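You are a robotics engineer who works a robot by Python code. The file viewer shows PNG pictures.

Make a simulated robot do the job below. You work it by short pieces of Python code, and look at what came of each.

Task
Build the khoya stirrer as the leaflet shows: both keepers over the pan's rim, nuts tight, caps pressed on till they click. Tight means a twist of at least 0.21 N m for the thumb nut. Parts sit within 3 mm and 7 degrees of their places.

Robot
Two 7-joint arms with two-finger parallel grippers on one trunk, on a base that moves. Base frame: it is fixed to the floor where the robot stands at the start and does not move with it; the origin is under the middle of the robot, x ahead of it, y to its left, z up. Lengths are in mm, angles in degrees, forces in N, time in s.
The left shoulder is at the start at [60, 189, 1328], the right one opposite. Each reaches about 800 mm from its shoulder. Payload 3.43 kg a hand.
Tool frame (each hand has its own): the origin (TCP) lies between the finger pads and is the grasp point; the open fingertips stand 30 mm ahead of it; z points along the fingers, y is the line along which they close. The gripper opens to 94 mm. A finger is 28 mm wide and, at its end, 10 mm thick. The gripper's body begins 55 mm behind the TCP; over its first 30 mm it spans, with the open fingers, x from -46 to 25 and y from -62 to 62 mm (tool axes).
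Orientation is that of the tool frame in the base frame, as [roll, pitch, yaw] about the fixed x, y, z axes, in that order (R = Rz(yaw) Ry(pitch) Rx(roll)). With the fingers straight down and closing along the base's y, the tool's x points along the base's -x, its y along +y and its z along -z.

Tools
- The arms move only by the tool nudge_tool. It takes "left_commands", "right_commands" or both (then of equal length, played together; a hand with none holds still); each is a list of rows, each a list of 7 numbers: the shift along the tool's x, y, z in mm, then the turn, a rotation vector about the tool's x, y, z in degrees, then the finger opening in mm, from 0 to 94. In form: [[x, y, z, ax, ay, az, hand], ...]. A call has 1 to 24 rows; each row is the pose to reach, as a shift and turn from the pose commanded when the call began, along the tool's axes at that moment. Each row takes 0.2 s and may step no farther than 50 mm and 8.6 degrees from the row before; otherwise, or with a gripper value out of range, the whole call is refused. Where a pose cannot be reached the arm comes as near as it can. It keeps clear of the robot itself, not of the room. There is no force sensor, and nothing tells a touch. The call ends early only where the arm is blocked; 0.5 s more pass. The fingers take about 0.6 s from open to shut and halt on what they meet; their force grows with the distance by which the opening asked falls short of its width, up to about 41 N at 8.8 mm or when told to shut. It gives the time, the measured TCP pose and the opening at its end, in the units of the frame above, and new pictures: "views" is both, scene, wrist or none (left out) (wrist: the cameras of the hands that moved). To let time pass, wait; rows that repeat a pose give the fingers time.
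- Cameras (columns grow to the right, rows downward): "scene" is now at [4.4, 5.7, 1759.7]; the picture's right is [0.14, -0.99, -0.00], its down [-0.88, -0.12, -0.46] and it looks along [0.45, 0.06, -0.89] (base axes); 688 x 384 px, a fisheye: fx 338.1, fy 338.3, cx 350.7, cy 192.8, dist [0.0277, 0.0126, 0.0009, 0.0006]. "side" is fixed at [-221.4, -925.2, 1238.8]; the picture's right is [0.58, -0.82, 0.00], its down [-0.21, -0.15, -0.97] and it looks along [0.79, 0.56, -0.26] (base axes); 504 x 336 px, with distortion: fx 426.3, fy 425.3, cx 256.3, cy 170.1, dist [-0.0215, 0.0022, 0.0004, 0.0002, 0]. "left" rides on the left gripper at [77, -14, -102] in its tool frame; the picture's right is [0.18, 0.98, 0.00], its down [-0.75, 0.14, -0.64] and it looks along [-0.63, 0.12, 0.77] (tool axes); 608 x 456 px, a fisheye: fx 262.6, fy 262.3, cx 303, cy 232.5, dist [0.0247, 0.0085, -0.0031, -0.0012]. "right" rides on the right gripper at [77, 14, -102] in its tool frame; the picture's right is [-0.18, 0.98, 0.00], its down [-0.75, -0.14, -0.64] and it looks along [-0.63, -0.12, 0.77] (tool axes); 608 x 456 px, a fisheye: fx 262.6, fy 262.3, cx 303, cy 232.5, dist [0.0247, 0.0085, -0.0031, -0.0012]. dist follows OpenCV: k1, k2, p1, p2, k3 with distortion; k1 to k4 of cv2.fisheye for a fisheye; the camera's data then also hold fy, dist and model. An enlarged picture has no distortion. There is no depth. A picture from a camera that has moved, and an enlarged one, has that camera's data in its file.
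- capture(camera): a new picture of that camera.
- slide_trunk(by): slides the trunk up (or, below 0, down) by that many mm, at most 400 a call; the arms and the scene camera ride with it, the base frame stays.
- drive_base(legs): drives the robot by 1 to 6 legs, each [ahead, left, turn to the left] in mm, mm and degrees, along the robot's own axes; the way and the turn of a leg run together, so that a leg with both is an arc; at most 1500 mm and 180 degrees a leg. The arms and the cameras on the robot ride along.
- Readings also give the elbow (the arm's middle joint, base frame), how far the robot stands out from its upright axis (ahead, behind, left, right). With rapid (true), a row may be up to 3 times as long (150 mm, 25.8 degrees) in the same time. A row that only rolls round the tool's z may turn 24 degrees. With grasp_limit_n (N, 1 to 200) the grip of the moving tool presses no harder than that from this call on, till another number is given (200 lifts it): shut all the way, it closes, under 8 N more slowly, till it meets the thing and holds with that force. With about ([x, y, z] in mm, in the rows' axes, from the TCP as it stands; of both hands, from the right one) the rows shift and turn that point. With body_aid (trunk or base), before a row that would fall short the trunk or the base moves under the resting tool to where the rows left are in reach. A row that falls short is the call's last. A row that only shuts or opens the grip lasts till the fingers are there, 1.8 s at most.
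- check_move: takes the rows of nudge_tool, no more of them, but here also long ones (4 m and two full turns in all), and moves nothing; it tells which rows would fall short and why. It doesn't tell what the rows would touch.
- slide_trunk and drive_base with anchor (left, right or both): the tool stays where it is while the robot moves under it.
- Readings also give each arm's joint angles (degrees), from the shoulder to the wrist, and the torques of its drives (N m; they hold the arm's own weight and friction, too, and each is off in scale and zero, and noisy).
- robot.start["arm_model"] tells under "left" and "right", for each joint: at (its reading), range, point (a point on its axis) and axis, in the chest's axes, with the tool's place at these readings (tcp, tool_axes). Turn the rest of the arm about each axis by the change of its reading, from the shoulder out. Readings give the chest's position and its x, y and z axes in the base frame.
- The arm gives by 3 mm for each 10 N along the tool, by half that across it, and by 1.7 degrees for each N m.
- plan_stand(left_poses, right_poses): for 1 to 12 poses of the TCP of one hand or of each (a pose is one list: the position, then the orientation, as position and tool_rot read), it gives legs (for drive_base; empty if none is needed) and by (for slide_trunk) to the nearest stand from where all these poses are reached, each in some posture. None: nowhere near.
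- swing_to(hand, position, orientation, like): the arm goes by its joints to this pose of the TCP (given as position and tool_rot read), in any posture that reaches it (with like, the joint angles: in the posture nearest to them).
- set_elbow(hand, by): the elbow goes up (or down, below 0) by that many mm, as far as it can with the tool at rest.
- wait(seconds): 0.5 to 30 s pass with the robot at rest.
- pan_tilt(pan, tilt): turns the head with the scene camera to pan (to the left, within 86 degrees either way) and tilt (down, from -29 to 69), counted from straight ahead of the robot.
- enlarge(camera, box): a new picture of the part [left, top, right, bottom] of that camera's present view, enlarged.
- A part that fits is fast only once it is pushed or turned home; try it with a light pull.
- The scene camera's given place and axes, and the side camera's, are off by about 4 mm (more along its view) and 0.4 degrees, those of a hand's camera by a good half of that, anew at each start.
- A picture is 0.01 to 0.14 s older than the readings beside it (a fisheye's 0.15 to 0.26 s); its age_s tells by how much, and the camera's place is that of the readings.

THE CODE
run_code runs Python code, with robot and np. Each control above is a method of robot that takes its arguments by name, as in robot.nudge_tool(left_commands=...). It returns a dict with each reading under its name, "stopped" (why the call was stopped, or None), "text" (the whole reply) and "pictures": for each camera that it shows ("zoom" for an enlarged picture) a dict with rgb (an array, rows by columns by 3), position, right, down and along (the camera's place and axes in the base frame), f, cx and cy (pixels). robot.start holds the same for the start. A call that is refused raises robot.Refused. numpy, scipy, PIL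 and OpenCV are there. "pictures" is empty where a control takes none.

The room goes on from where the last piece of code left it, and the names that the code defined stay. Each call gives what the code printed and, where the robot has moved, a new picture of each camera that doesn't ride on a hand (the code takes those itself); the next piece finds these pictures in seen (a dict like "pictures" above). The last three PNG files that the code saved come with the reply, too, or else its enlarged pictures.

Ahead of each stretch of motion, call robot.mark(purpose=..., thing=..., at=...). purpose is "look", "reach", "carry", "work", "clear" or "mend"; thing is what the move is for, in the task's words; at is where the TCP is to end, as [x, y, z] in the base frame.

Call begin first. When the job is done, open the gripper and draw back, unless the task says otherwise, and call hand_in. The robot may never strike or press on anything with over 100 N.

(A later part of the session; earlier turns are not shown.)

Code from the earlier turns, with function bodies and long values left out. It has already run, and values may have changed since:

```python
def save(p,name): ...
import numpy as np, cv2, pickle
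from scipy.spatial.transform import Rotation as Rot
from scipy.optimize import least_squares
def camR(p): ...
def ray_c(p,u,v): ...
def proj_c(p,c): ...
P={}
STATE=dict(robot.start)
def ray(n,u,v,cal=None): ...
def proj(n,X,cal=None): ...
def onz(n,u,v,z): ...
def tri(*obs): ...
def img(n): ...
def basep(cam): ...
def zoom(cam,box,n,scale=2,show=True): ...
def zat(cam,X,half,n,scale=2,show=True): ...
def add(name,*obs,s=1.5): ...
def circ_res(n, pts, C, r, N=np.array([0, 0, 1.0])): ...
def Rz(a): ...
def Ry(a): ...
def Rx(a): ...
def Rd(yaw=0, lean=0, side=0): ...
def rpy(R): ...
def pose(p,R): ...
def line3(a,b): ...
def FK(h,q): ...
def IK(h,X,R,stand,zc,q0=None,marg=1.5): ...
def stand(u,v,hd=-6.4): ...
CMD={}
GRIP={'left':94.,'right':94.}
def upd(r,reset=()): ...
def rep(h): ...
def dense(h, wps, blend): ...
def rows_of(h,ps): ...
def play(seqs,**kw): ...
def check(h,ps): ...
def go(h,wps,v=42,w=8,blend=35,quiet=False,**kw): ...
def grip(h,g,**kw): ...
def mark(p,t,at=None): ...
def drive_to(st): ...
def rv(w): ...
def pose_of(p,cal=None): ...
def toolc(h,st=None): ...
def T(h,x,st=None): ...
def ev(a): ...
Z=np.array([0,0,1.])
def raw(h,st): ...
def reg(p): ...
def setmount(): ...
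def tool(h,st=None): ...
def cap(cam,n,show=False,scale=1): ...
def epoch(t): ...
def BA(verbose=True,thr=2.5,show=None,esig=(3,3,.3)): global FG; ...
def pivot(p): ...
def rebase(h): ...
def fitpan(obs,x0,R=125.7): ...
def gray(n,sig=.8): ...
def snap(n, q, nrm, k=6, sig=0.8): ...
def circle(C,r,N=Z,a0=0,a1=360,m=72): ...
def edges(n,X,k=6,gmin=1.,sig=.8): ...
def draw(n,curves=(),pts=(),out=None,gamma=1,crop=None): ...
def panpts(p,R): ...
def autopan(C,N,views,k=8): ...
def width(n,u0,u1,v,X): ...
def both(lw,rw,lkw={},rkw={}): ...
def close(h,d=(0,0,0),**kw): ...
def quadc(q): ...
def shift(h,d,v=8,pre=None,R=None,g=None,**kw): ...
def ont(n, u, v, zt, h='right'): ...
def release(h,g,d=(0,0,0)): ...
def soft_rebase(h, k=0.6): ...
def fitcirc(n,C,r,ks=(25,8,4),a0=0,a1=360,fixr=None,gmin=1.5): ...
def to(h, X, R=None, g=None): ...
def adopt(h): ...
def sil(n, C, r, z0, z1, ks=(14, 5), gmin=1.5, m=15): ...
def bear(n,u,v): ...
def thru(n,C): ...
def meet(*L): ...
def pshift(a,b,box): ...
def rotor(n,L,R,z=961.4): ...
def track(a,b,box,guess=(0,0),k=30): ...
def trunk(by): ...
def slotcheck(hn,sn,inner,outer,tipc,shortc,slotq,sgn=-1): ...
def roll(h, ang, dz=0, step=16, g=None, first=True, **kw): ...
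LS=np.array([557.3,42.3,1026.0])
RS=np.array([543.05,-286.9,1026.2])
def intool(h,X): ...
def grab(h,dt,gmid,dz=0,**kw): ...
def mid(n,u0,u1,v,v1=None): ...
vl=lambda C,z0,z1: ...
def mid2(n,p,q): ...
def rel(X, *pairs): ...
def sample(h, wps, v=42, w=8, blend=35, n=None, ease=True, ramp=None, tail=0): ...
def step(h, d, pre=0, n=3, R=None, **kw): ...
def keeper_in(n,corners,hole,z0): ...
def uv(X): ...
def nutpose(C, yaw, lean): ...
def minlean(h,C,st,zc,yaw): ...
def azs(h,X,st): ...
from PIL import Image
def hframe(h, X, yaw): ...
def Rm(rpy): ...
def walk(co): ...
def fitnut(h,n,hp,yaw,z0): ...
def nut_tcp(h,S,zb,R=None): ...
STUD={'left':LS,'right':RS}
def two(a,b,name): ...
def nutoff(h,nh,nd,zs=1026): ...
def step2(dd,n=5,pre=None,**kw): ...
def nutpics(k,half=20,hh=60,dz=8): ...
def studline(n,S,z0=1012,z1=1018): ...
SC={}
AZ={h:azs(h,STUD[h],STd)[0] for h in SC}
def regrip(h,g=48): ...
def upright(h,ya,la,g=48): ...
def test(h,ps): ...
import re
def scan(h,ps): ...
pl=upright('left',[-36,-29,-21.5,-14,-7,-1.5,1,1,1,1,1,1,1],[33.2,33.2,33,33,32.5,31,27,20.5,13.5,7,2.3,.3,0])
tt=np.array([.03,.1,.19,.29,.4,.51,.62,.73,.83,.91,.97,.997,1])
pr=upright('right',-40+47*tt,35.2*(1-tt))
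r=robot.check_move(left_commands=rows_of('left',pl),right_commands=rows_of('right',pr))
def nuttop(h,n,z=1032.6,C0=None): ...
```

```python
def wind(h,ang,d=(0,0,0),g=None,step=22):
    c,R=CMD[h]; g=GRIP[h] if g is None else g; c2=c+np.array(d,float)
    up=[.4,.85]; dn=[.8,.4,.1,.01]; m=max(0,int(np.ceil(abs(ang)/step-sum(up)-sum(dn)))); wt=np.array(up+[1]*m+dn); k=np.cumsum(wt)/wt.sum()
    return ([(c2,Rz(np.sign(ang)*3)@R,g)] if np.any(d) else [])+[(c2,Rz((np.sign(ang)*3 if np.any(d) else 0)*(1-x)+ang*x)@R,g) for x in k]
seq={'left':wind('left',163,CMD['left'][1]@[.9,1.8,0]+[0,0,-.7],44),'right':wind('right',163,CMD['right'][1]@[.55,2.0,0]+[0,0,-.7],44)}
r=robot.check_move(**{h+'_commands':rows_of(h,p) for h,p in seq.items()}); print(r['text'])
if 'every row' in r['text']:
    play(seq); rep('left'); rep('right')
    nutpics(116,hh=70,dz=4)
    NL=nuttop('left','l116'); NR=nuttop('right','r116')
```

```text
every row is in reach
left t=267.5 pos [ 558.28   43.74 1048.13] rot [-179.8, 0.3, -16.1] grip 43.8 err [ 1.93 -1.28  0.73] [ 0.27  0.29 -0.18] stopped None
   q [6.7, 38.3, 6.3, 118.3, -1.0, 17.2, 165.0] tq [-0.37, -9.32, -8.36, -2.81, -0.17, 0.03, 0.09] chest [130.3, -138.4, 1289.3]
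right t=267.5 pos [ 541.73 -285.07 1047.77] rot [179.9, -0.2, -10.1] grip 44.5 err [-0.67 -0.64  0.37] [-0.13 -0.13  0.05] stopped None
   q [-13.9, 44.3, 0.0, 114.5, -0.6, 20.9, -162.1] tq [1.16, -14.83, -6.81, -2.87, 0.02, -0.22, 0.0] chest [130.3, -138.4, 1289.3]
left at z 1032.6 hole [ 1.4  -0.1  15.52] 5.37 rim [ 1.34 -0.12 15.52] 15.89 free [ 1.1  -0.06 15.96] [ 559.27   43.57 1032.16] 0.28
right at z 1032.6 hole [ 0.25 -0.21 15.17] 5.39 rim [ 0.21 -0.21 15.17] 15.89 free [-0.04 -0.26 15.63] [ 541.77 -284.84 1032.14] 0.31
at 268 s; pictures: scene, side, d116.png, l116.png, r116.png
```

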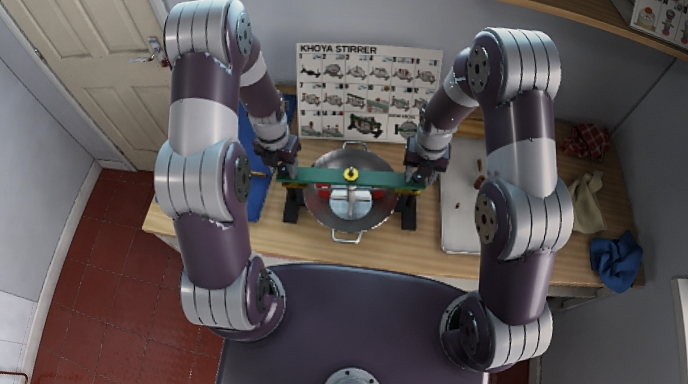

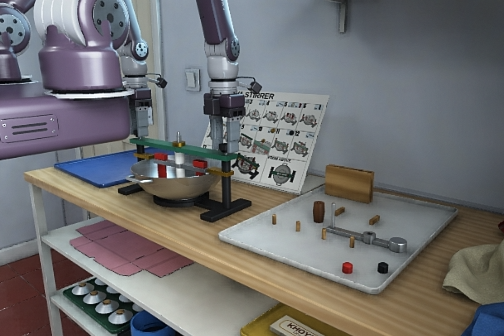

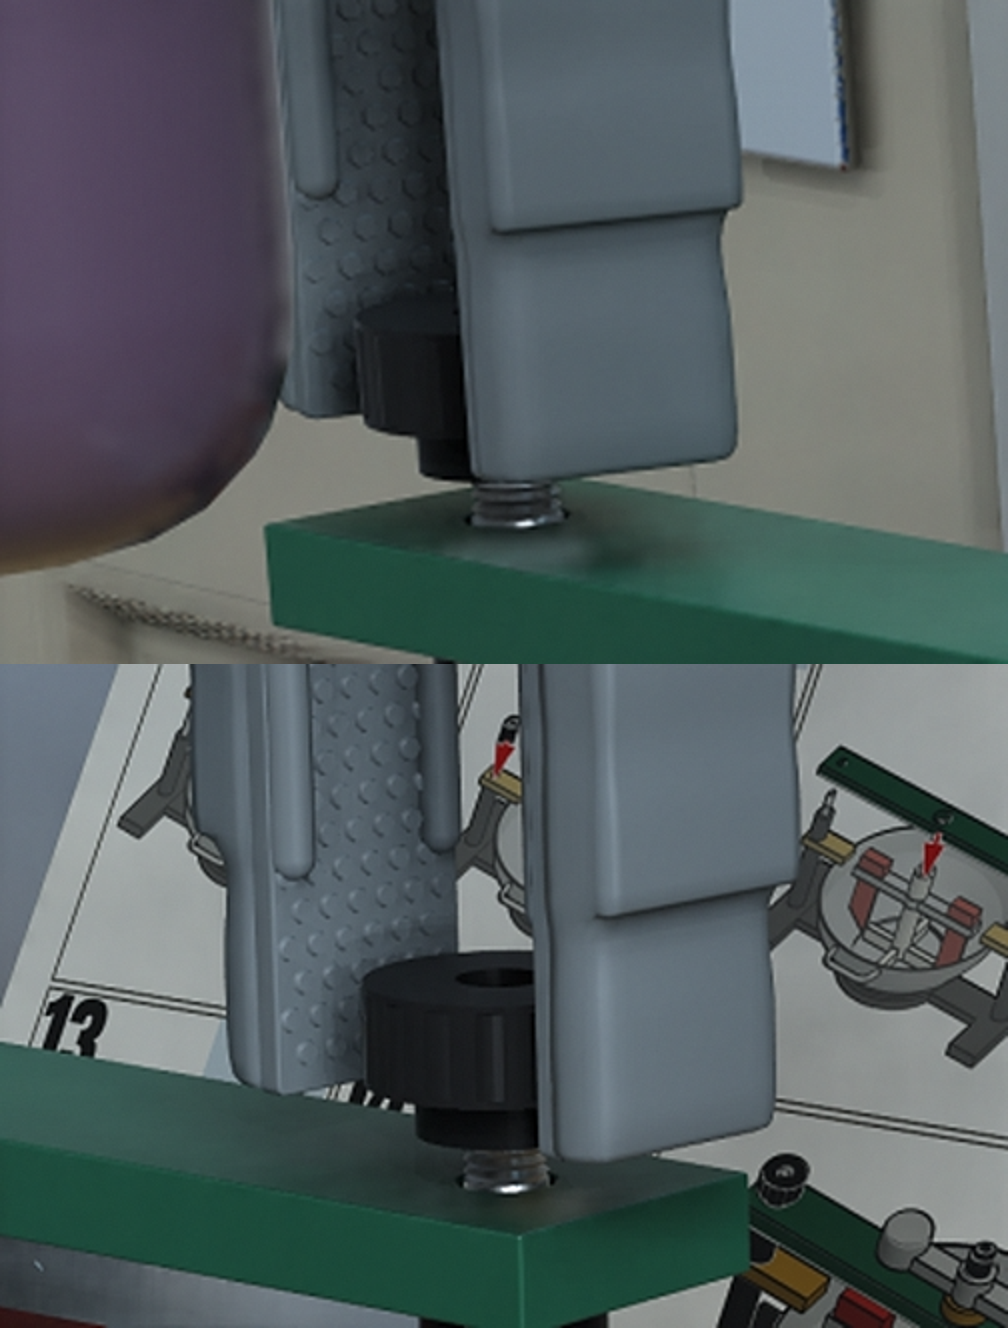

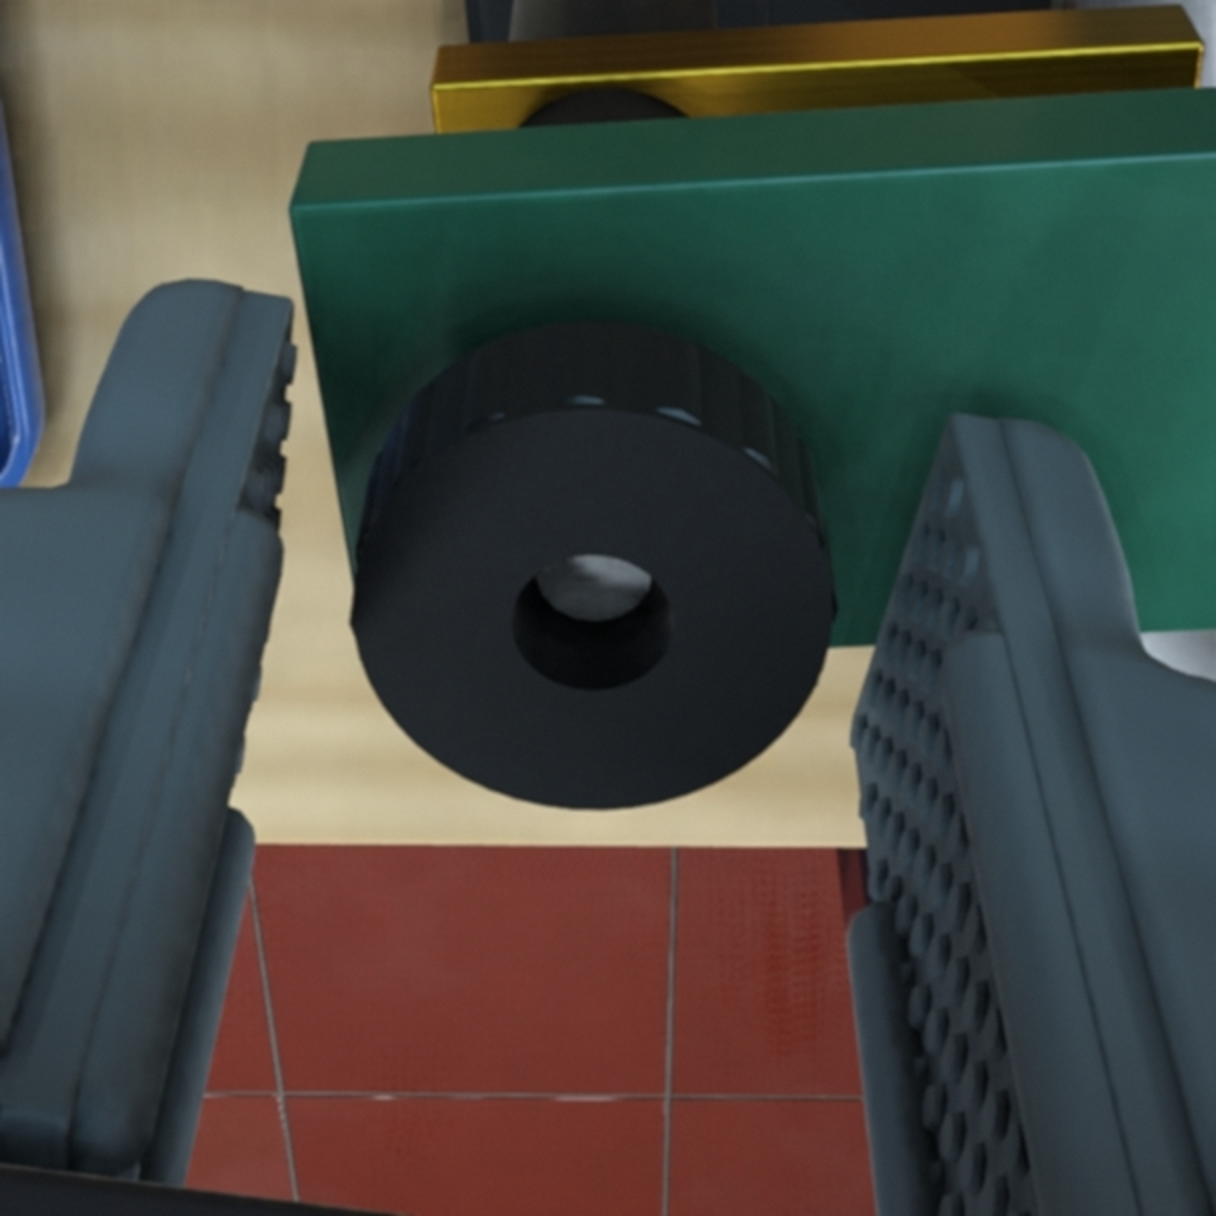

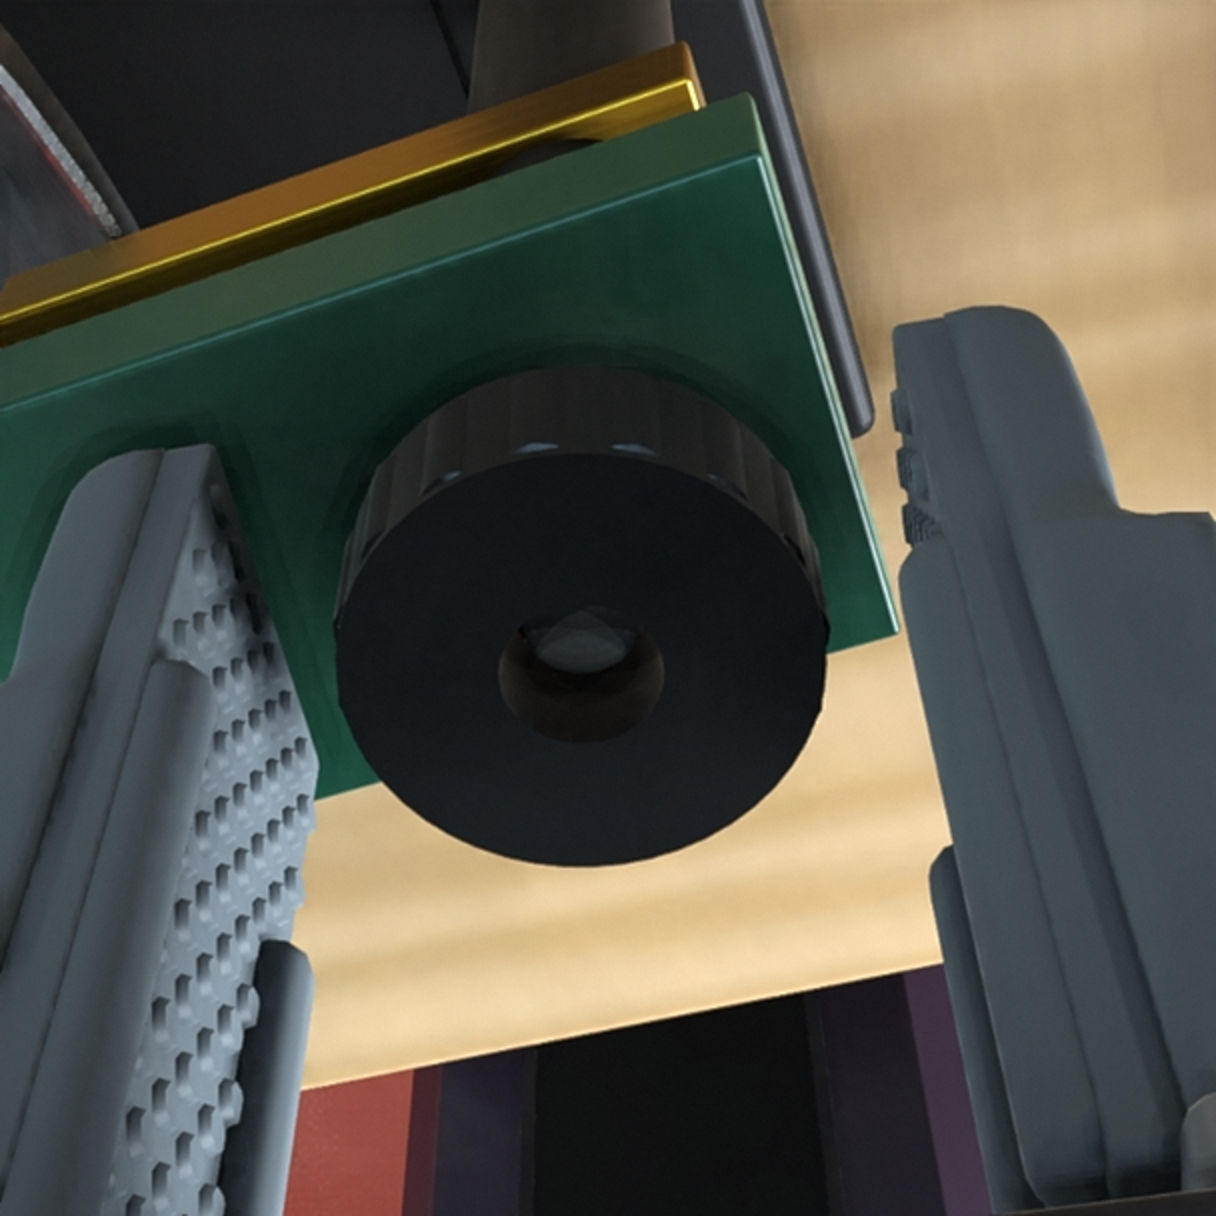

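```python
def turn(h,ang,dz,step=18,g=None):
    c,R=CMD[h]; g=GRIP[h] if g is None else g
    up=[.4,.85]; dn=[.7,.3,.05]; m=max(0,int(np.ceil(abs(ang)/step-sum(up)-sum(dn)))); wt=np.array(up+[1]*m+dn); k=np.cumsum(wt)/wt.sum()
    return [(c+[0,0,dz*x],Rz(ang*x)@R,g) for x in k]
mark('work','thumb nuts',CMD['right'][0])
c,R=CMD['left']; cl=c+R@[.35,0,0]
play({'left':[(cl,R,0)],'right':[(CMD['right'][0],CMD['right'][1],0)]},grasp_limit_n=15); rep('left'); rep('right')
try:
    play({h:turn(h,-123,-1.6) for h in SC}); print('with dz ok')
except robot.Refused as e:
    print('refused',e)
    play({h:roll(h,-123,dz=-1.3,step=18) for h in SC})
rep('left'); rep('right')
nutpics(117,hh=70,dz=4)
```

```text
left t=269.2 pos [ 557.8    43.58 1048.05] rot [-179.8, 0.3, -16.1] grip 30.6 err [ 1.12 -1.35  0.65] [ 0.24  0.16 -0.17] stopped None
   q [6.7, 38.2, 6.4, 118.4, -0.9, 17.0, 164.7] tq [0.14, -8.84, -7.53, -3.06, -0.15, -0.08, 0.13] chest [129.9, -138.7, 1289.3]
right t=269.2 pos [ 543.12 -286.25 1049.26] rot [-180.0, 0.0, -10.0] grip 31.3 err [ 0.72 -1.82  1.86] [ 0.03 -0.04 -0.04] stopped None
   q [-13.8, 44.5, -0.1, 114.2, 0.0, 21.3, -162.9] tq [1.12, -14.76, -6.89, -3.2, 0.04, -0.2, -0.05] chest [129.9, -138.7, 1289.3]
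with dz ok
left t=271.6 pos [ 558.45   42.79 1048.54] rot [180.0, -0.2, -139.1] grip 30.6 err [ 1.76 -2.14  2.74] [-0.19  0.29 -0.07] stopped None
   q [7.0, 37.0, 8.9, 116.9, 0.4, 17.3, 40.2] tq [0.99, -7.89, -7.16, -2.5, -0.39, 0.13, 0.04] chest [130.4, -138.3, 1289.3]
right t=271.6 pos [ 543.49 -285.99 1047.08] rot [-180.0, 0.1, -133.1] grip 31.3 err [ 1.09 -1.56  1.28] [ 0.02 -0.16 -0.05] stopped None
   q [-13.8, 42.8, 3.3, 112.3, -0.1, 21.4, -39.6] tq [1.87, -12.83, -5.53, -1.83, -0.11, 0.45, 0.05] chest [130.4, -138.3, 1289.3]
at 272 s; pictures: scene, side, d117.png, l117.png, r117.png
```

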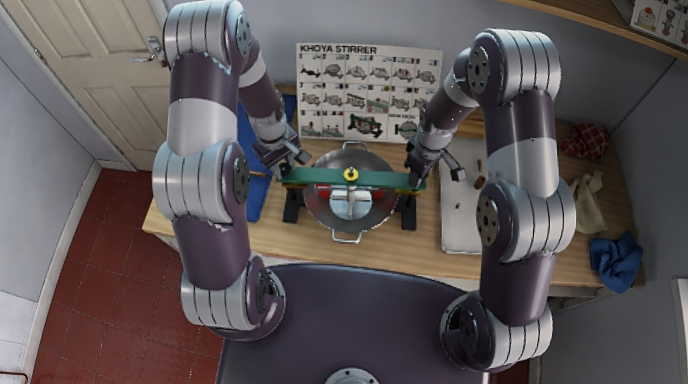

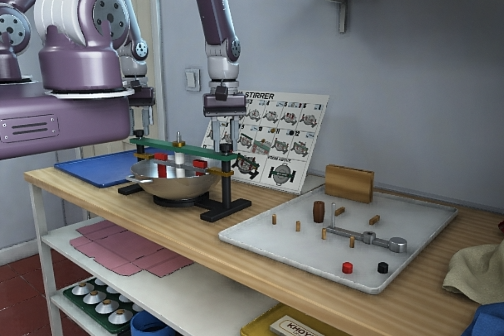

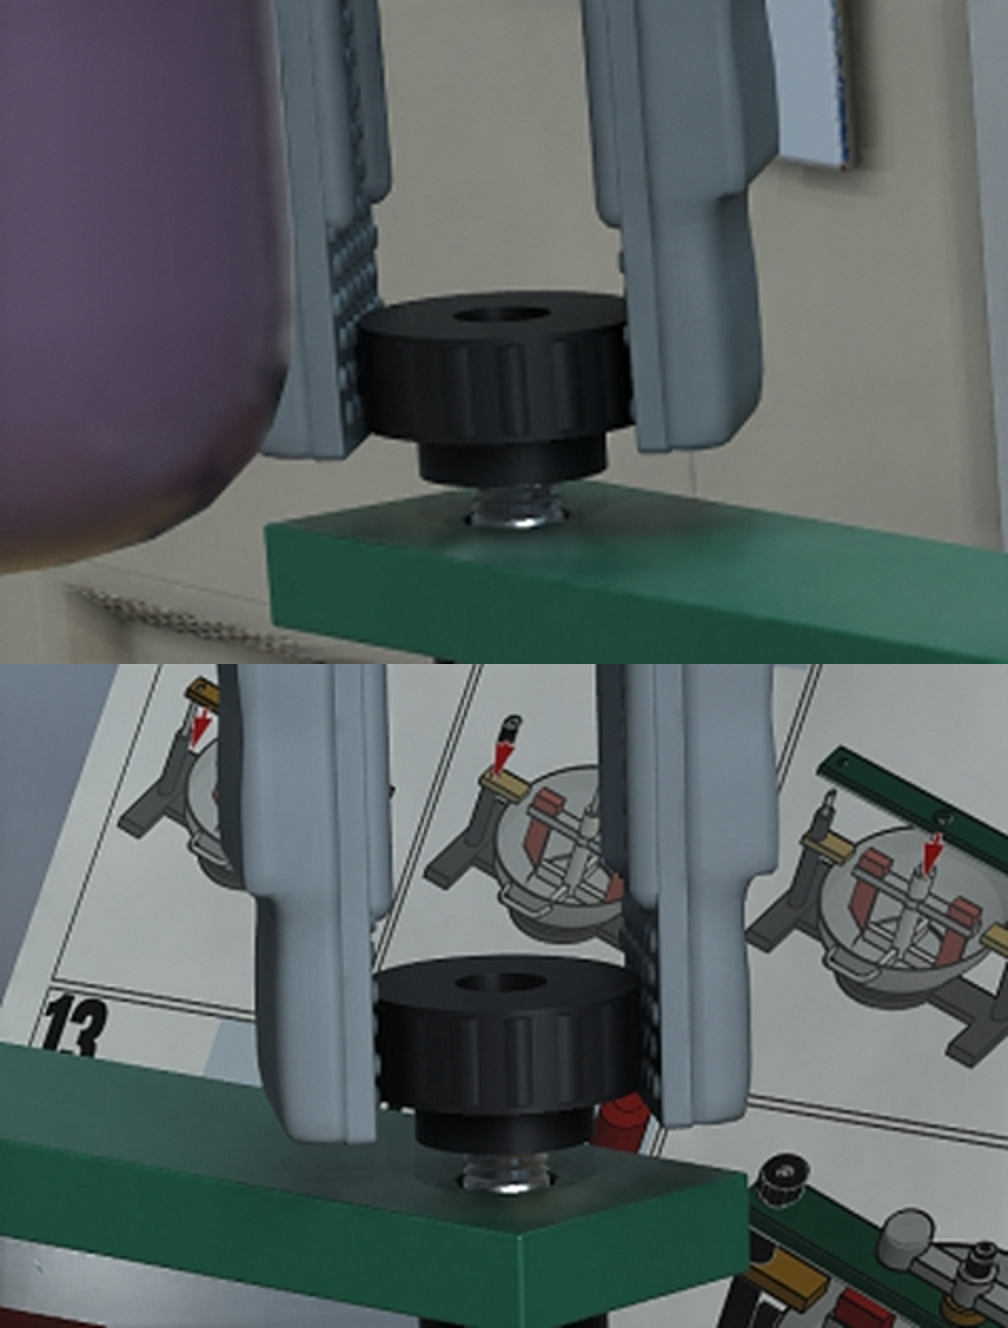

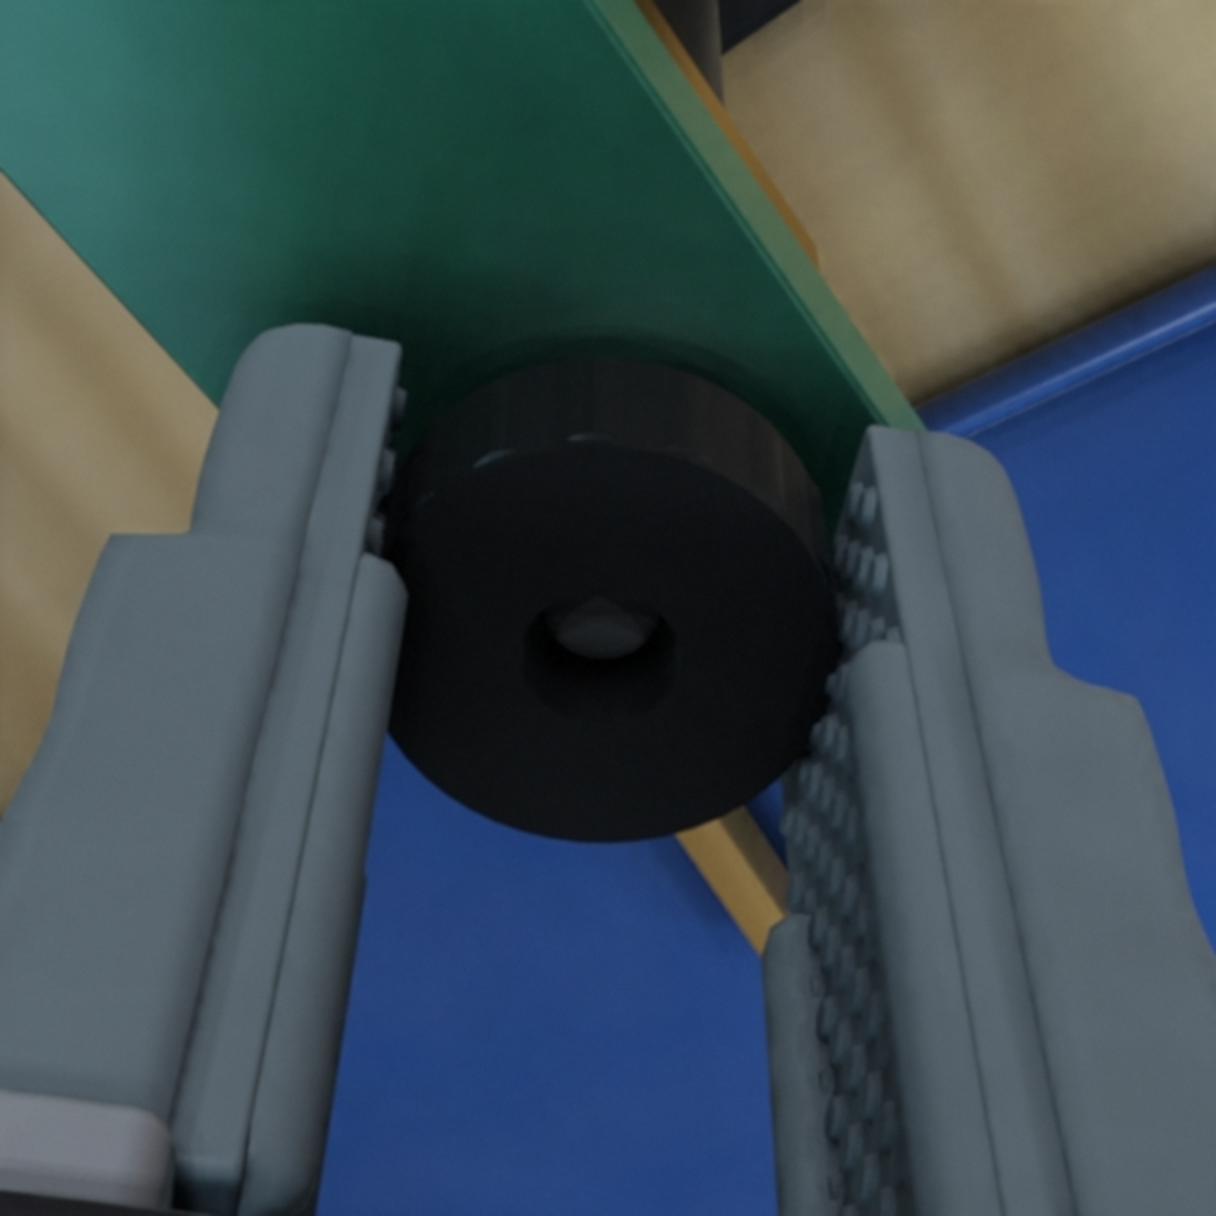

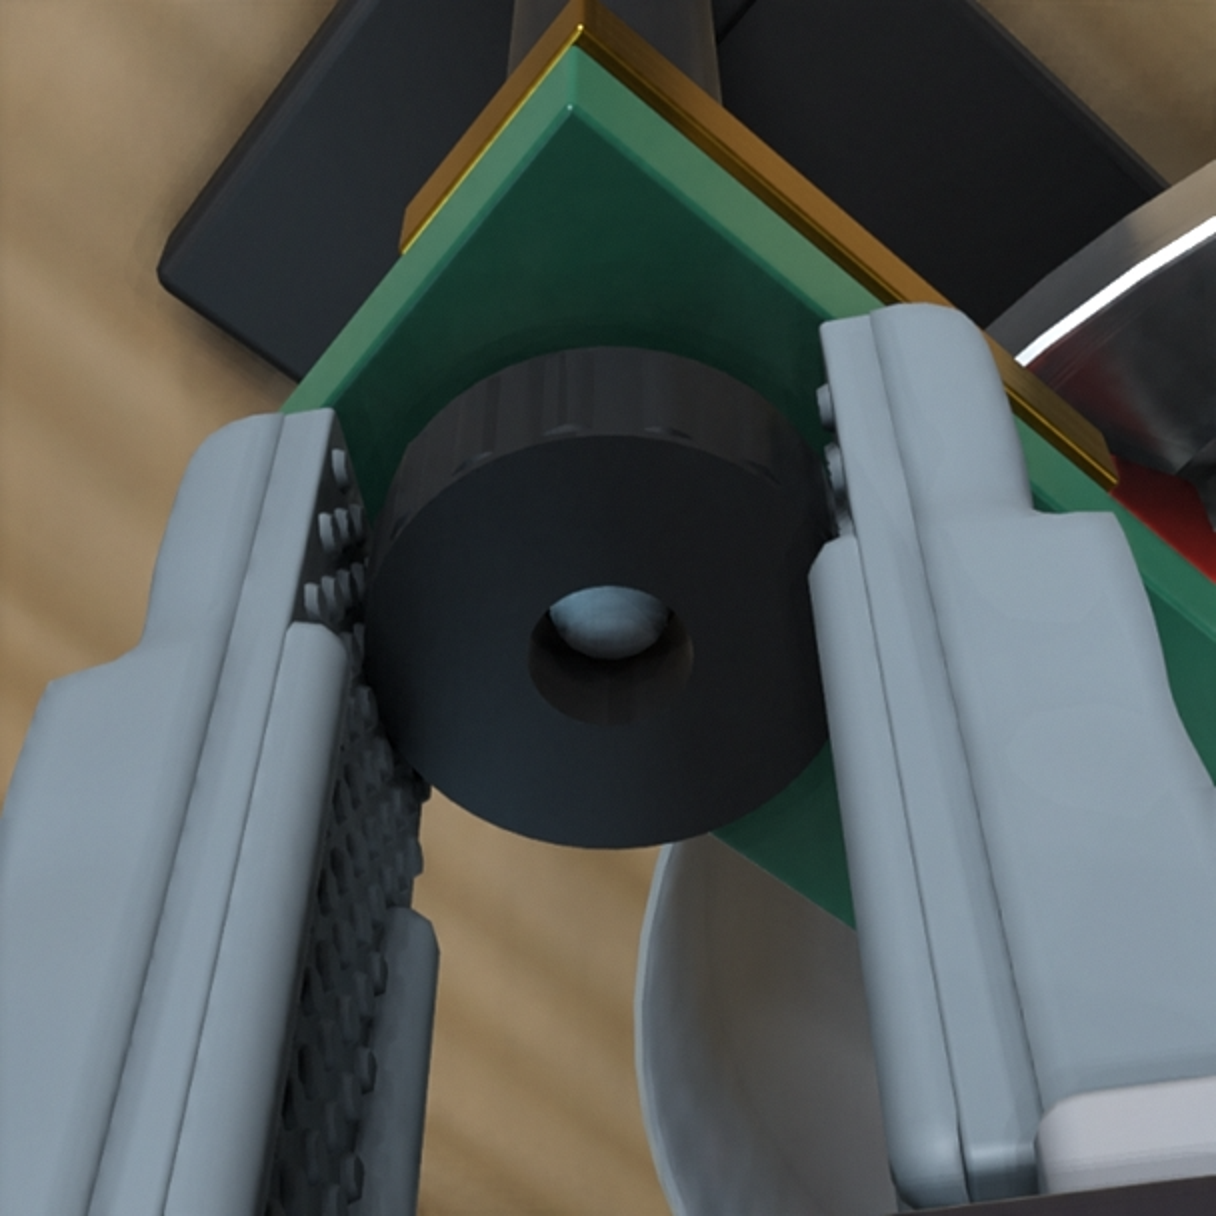

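```python
def j7(h): return STATE[h+'_joint angles'][6]
def rel_yaw(h):
    R=CMD[h][1]; return (np.degrees(np.arctan2(-R[1,0],-R[0,0]))-AZ[h]+180)%360-180
print([rel_yaw(h) for h in SC])
TURNED={h:123 for h in SC}
seq={}
for h in SC:
    a=-168-rel_yaw(h); seq[h]=turn(h,a,-.3,step=22); TURNED[h]+=-a
print([len(p) for p in seq.values()])
r=robot.check_move(**{h+'_commands':rows_of(h,p) for h,p in seq.items()}); print(r['text'])
if 'every row' in r['text']:
    play(seq); rep('left'); rep('right')
    nutpics(118,hh=70,dz=4)
```

```text
[np.float64(40.65670217343745), np.float64(39.7522956627721)]
[13, 13]
left hand would fall short: row 10, 11, 12, 13 (row 10: joint 7 at its end (1 is at the shoulder); short by 1.0 mm and 37.0 degrees; another posture of the arm reaches the last pose; with body_aid the robot looks for a place from which the rows are in reach)
right hand would fall short: row 10, 11, 12, 13 (row 10: joint 7 at its end (1 is at the shoulder); short by 2.0 mm and 37.0 degrees; another posture of the arm reaches the last pose; with body_aid the robot looks for a place from which the rows are in reach)
at 272 s; pictures: scene, side
```

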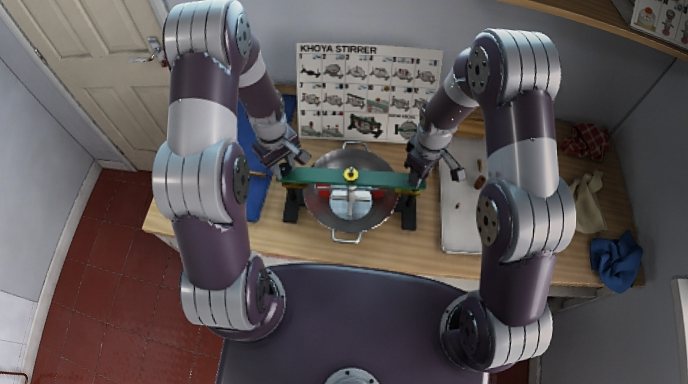

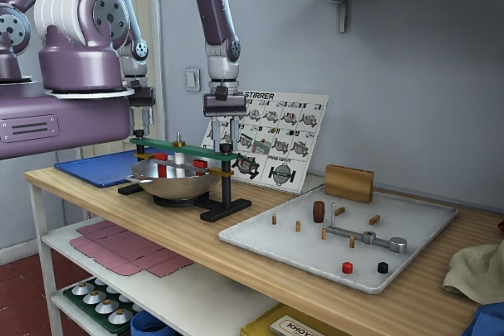

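```python
def rows_of(h,ps):
    o,R=CMD[h]; out=[]; prev=np.zeros(3)
    for p,Q,g in ps:
        w_=Rot.from_matrix(R.T@Q).as_rotvec(degrees=True); n_=np.linalg.norm(w_)
        if n_>1e-6:
            alt=w_*(1-360/n_)
            if np.linalg.norm(alt-prev)<np.linalg.norm(w_-prev): w_=alt
        prev=w_; out.append([float(a) for a in np.r_[R.T@(p-o),w_,np.clip(g,0,94)]])
    return out
print(np.round(rows_of('left',seq['left']),1)[-5:])
r=robot.check_move(**{h+'_commands':rows_of(h,p) for h,p in seq.items()}); print(r['text'])
if 'every row' in r['text']:
    play(seq); rep('left'); rep('right')
    nutpics(118,hh=70,dz=4)
```

```text
[[  0.    0.    0.2   0.    0.  167.1   0. ]
 [  0.    0.    0.3   0.    0.  187.4   0. ]
 [  0.    0.    0.3   0.    0.  201.6   0. ]
 [  0.    0.    0.3   0.    0.  207.6   0. ]
 [  0.    0.    0.3   0.    0.  208.7   0. ]]
every row is in reach
left t=274.4 pos [ 556.66   44.4  1046.09] rot [180.0, -0.1, 12.2] grip 30.6 err [-0.03 -0.53  0.59] [ 0.01 -0.16 -0.24] stopped None
   q [6.9, 34.8, 13.1, 114.8, 0.3, 17.1, -168.3] tq [-0.15, -7.03, -6.54, -2.16, -0.24, 0.22, 0.06] chest [129.7, -138.6, 1289.3]
right t=274.4 pos [ 542.91 -285.06 1045.53] rot [179.9, 0.0, 19.3] grip 31.3 err [ 0.51 -0.63  0.03] [-0.13 -0.14  0.08] stopped None
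   q [-13.8, 40.4, 8.2, 109.4, -0.3, 21.8, 168.2] tq [0.88, -12.94, -6.13, -2.48, 0.02, 0.07, -0.03] chest [129.7, -138.6, 1289.3]
at 274 s; pictures: scene, side, d118.png, l118.png, r118.png
```

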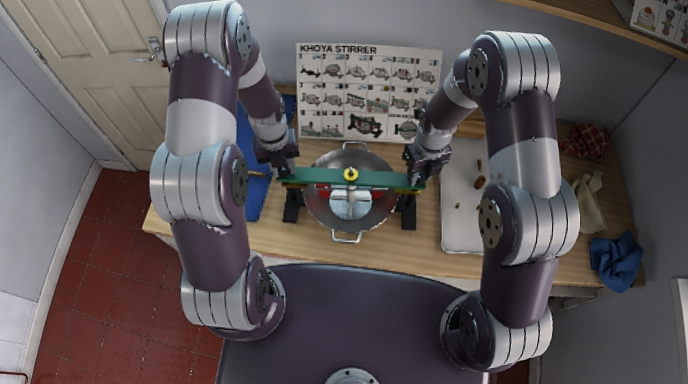

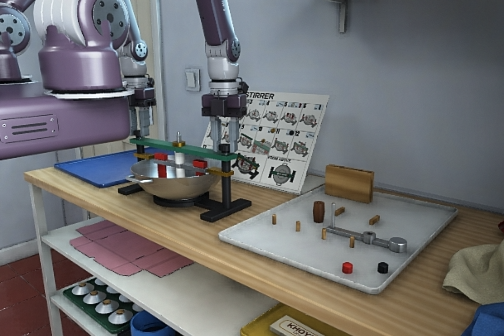

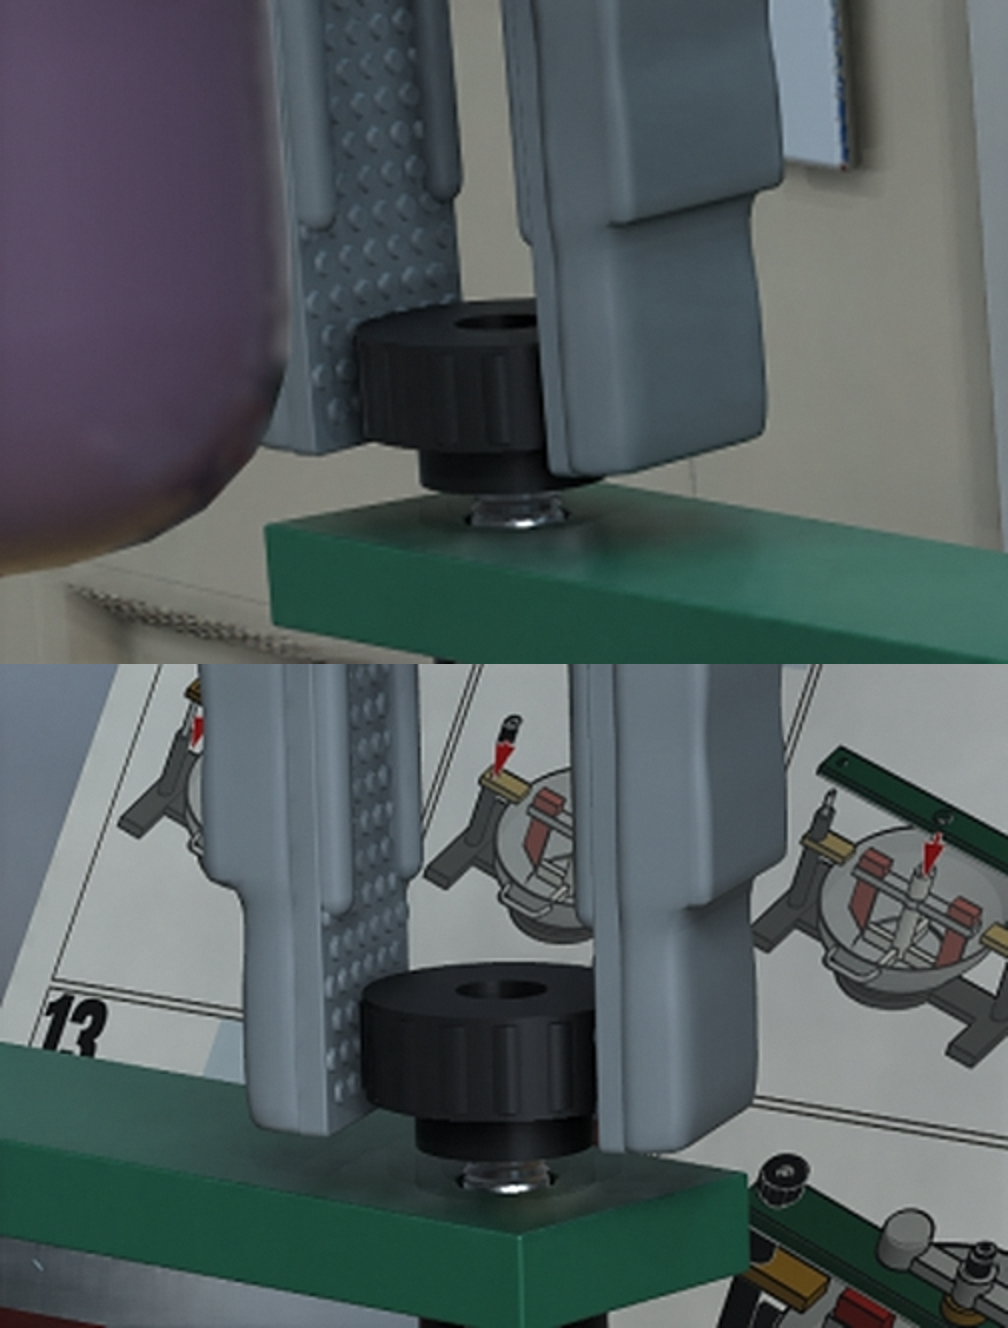

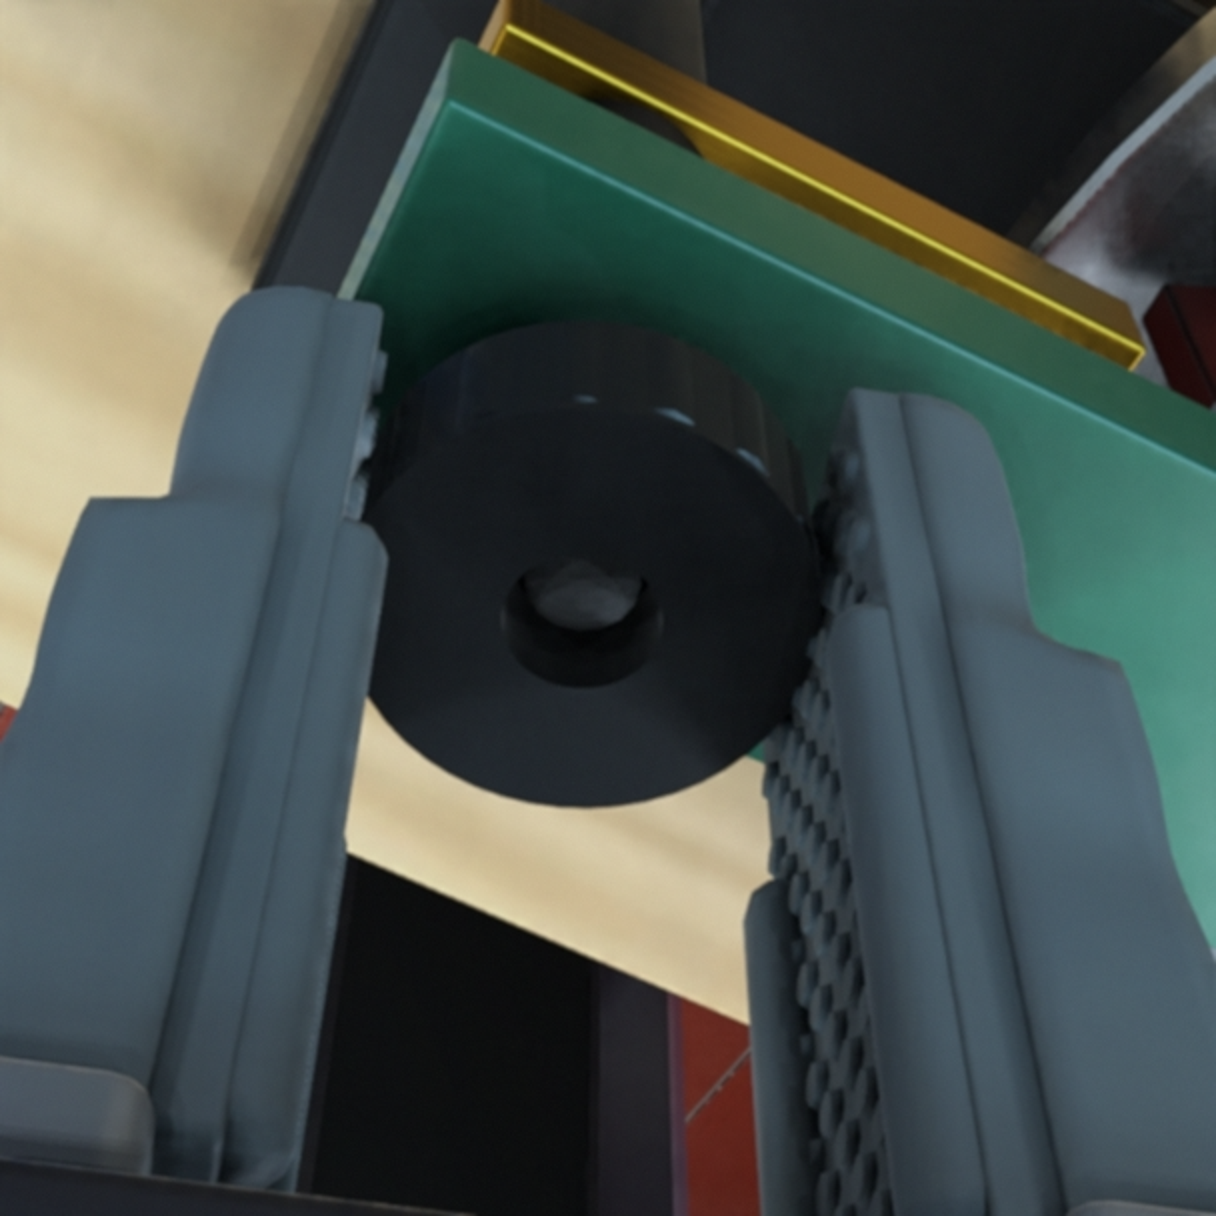

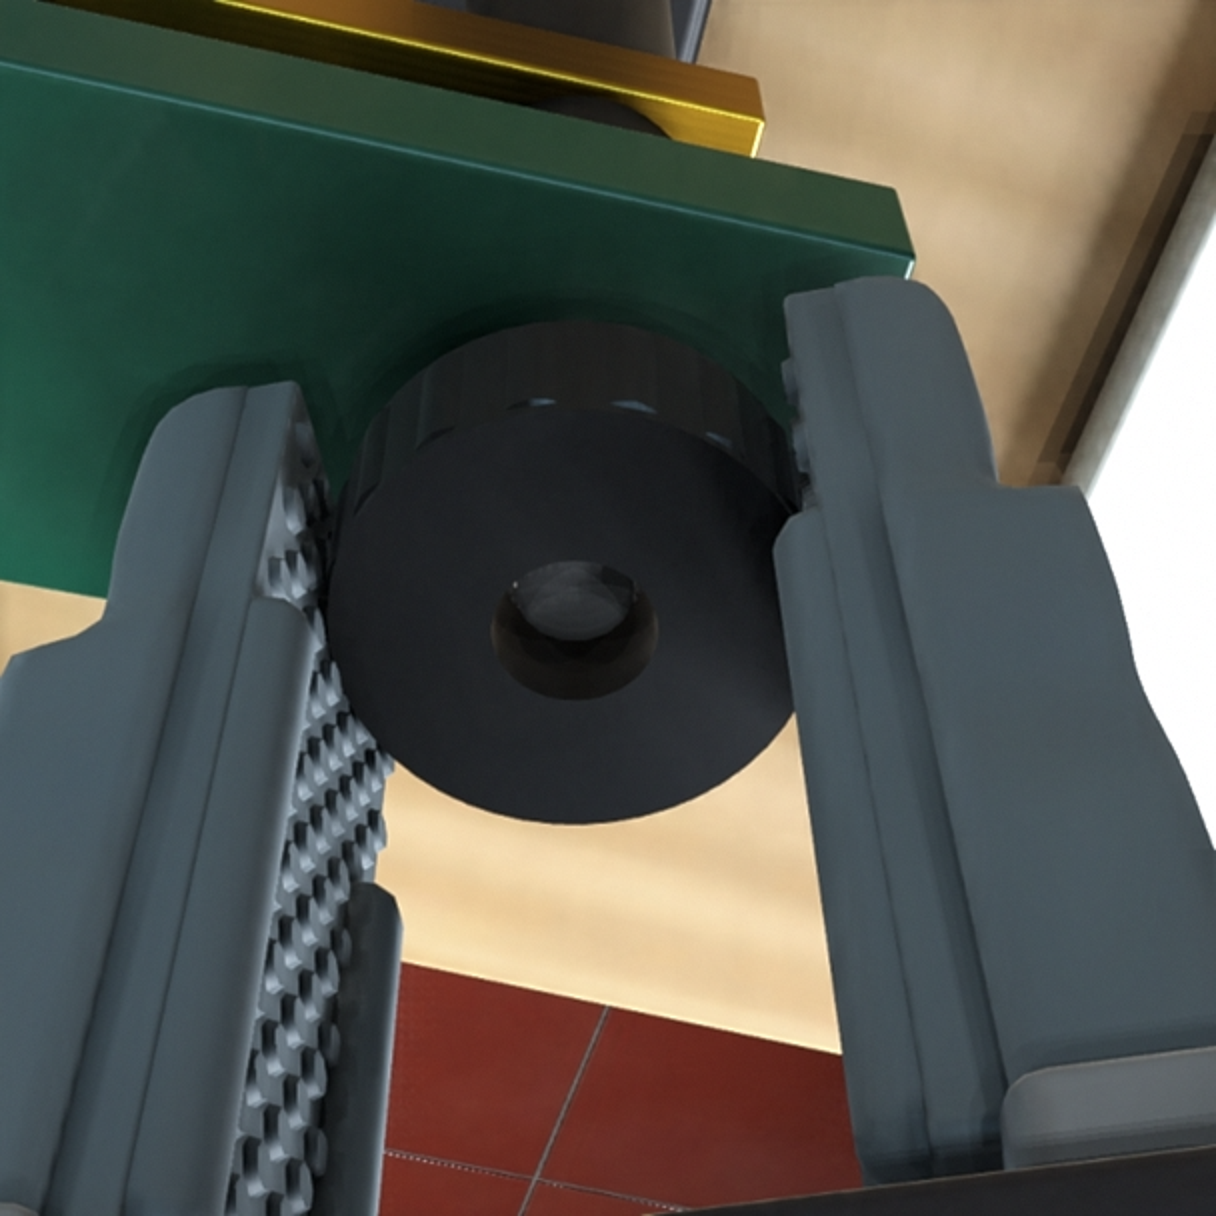

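```python
ESYS={'left':.6,'right':0.}
def windback(k,hs=('left','right')):
    seq={}
    for h in hs:
        c,R=CMD[h]; a=168-rel_yaw(h); seq[h]=[(c,R,41)]+wind(h,a,g=41,step=23.5)
    ok=play(seq)
    off={}
    for h in hs:
        n='%s%d'%(h[0],k); zat(h,STUD[h]+[0,0,3],70,n,show=False)
        o,R=tool(h); X,_=nuttop(h,n,z=1032.6-TURNED[h]/240,C0=o); t=R.T@(X-o); off[h]=np.array([t[0]-ESYS[h],t[1],0])
    return ok,off
def stroke(off,ang=None,hs=('left','right'),F=15):
    seq={}
    for h in hs:
        c,R=CMD[h]; d=R@off[h]*[1,1,0]*.7 if np.linalg.norm(off[h])>.5 and np.linalg.norm(off[h])<3 else np.zeros(3)
        a=(-168-rel_yaw(h)) if ang is None else -ang
        ps=turn(h,a,a/240,step=22,g=0); seq[h]=[(c+d,R,0)]+[(p+d,Q,g) for p,Q,g in ps]; TURNED[h]+=-a
    ok=play(seq,grasp_limit_n=F)
    for h in hs: rep(h)
    return ok
def sidepics(k):
    zat('side',LS+[0,0,4],20,'dl%d'%k,show=False); zat('side',RS+[0,0,4],23.6,'dr%d'%k,show=False)
    A,B=img('dl%d'%k),img('dr%d'%k); im=Image.new('RGB',(1008,1328)); im.paste(A,(0,0)); im.paste(B,(0,664)); im.save('d%d.png'%k)
mark('work','thumb nuts',CMD['right'][0])
ok,off=windback(119); print(off)
if ok and max(np.linalg.norm(o_) for o_ in off.values())<2.5:
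    stroke(off)
sidepics(120); print(TURNED)
```

```text
left at z 1031.2180970742772 hole [ 0.22  0.39 15.44] 5.4 rim [ 0.18  0.41 15.44] 15.98 free [ 0.33  0.38 15.28] [ 557.51   43.77 1031.38] 0.32
right at z 1031.2218654347384 hole [ 0.54  0.52 12.74] 5.32 rim [ 0.53  0.54 12.74] 15.69 free [-0.77  0.31 14.74] [ 543.88 -286.81 1029.23] 0.29
{'left': array([-0.27,  0.38,  0.  ]), 'right': array([-0.77,  0.31,  0.  ])}
left t=283.9 pos [ 556.87   42.44 1045.06] rot [179.8, 0.1, 12.4] grip 30.1 err [ 0.18 -2.49  0.96] [-0.16 -0.01 -0.11] stopped None
   q [6.9, 31.9, 19.8, 110.4, 0.4, 17.8, -168.3] tq [-0.13, -8.85, -9.02, -3.25, -0.26, 0.09, 0.09] chest [130.9, -137.9, 1291.1]
right t=283.9 pos [ 543.26 -288.2  1044.01] rot [179.9, 0.0, 19.2] grip 29.0 err [ 1.42 -3.6  -0.09] [-0.16 -0.01 -0.  ] stopped None
   q [-13.8, 33.7, 22.1, 100.9, -0.3, 23.1, 168.3] tq [0.89, -14.59, -7.95, -3.77, 0.04, -0.34, -0.02] chest [130.9, -137.9, 1291.1]
{'left': np.float64(667.6567021734376), 'right': np.float64(666.7522956627722)}
at 284 s; pictures: scene, side, d120.png
```

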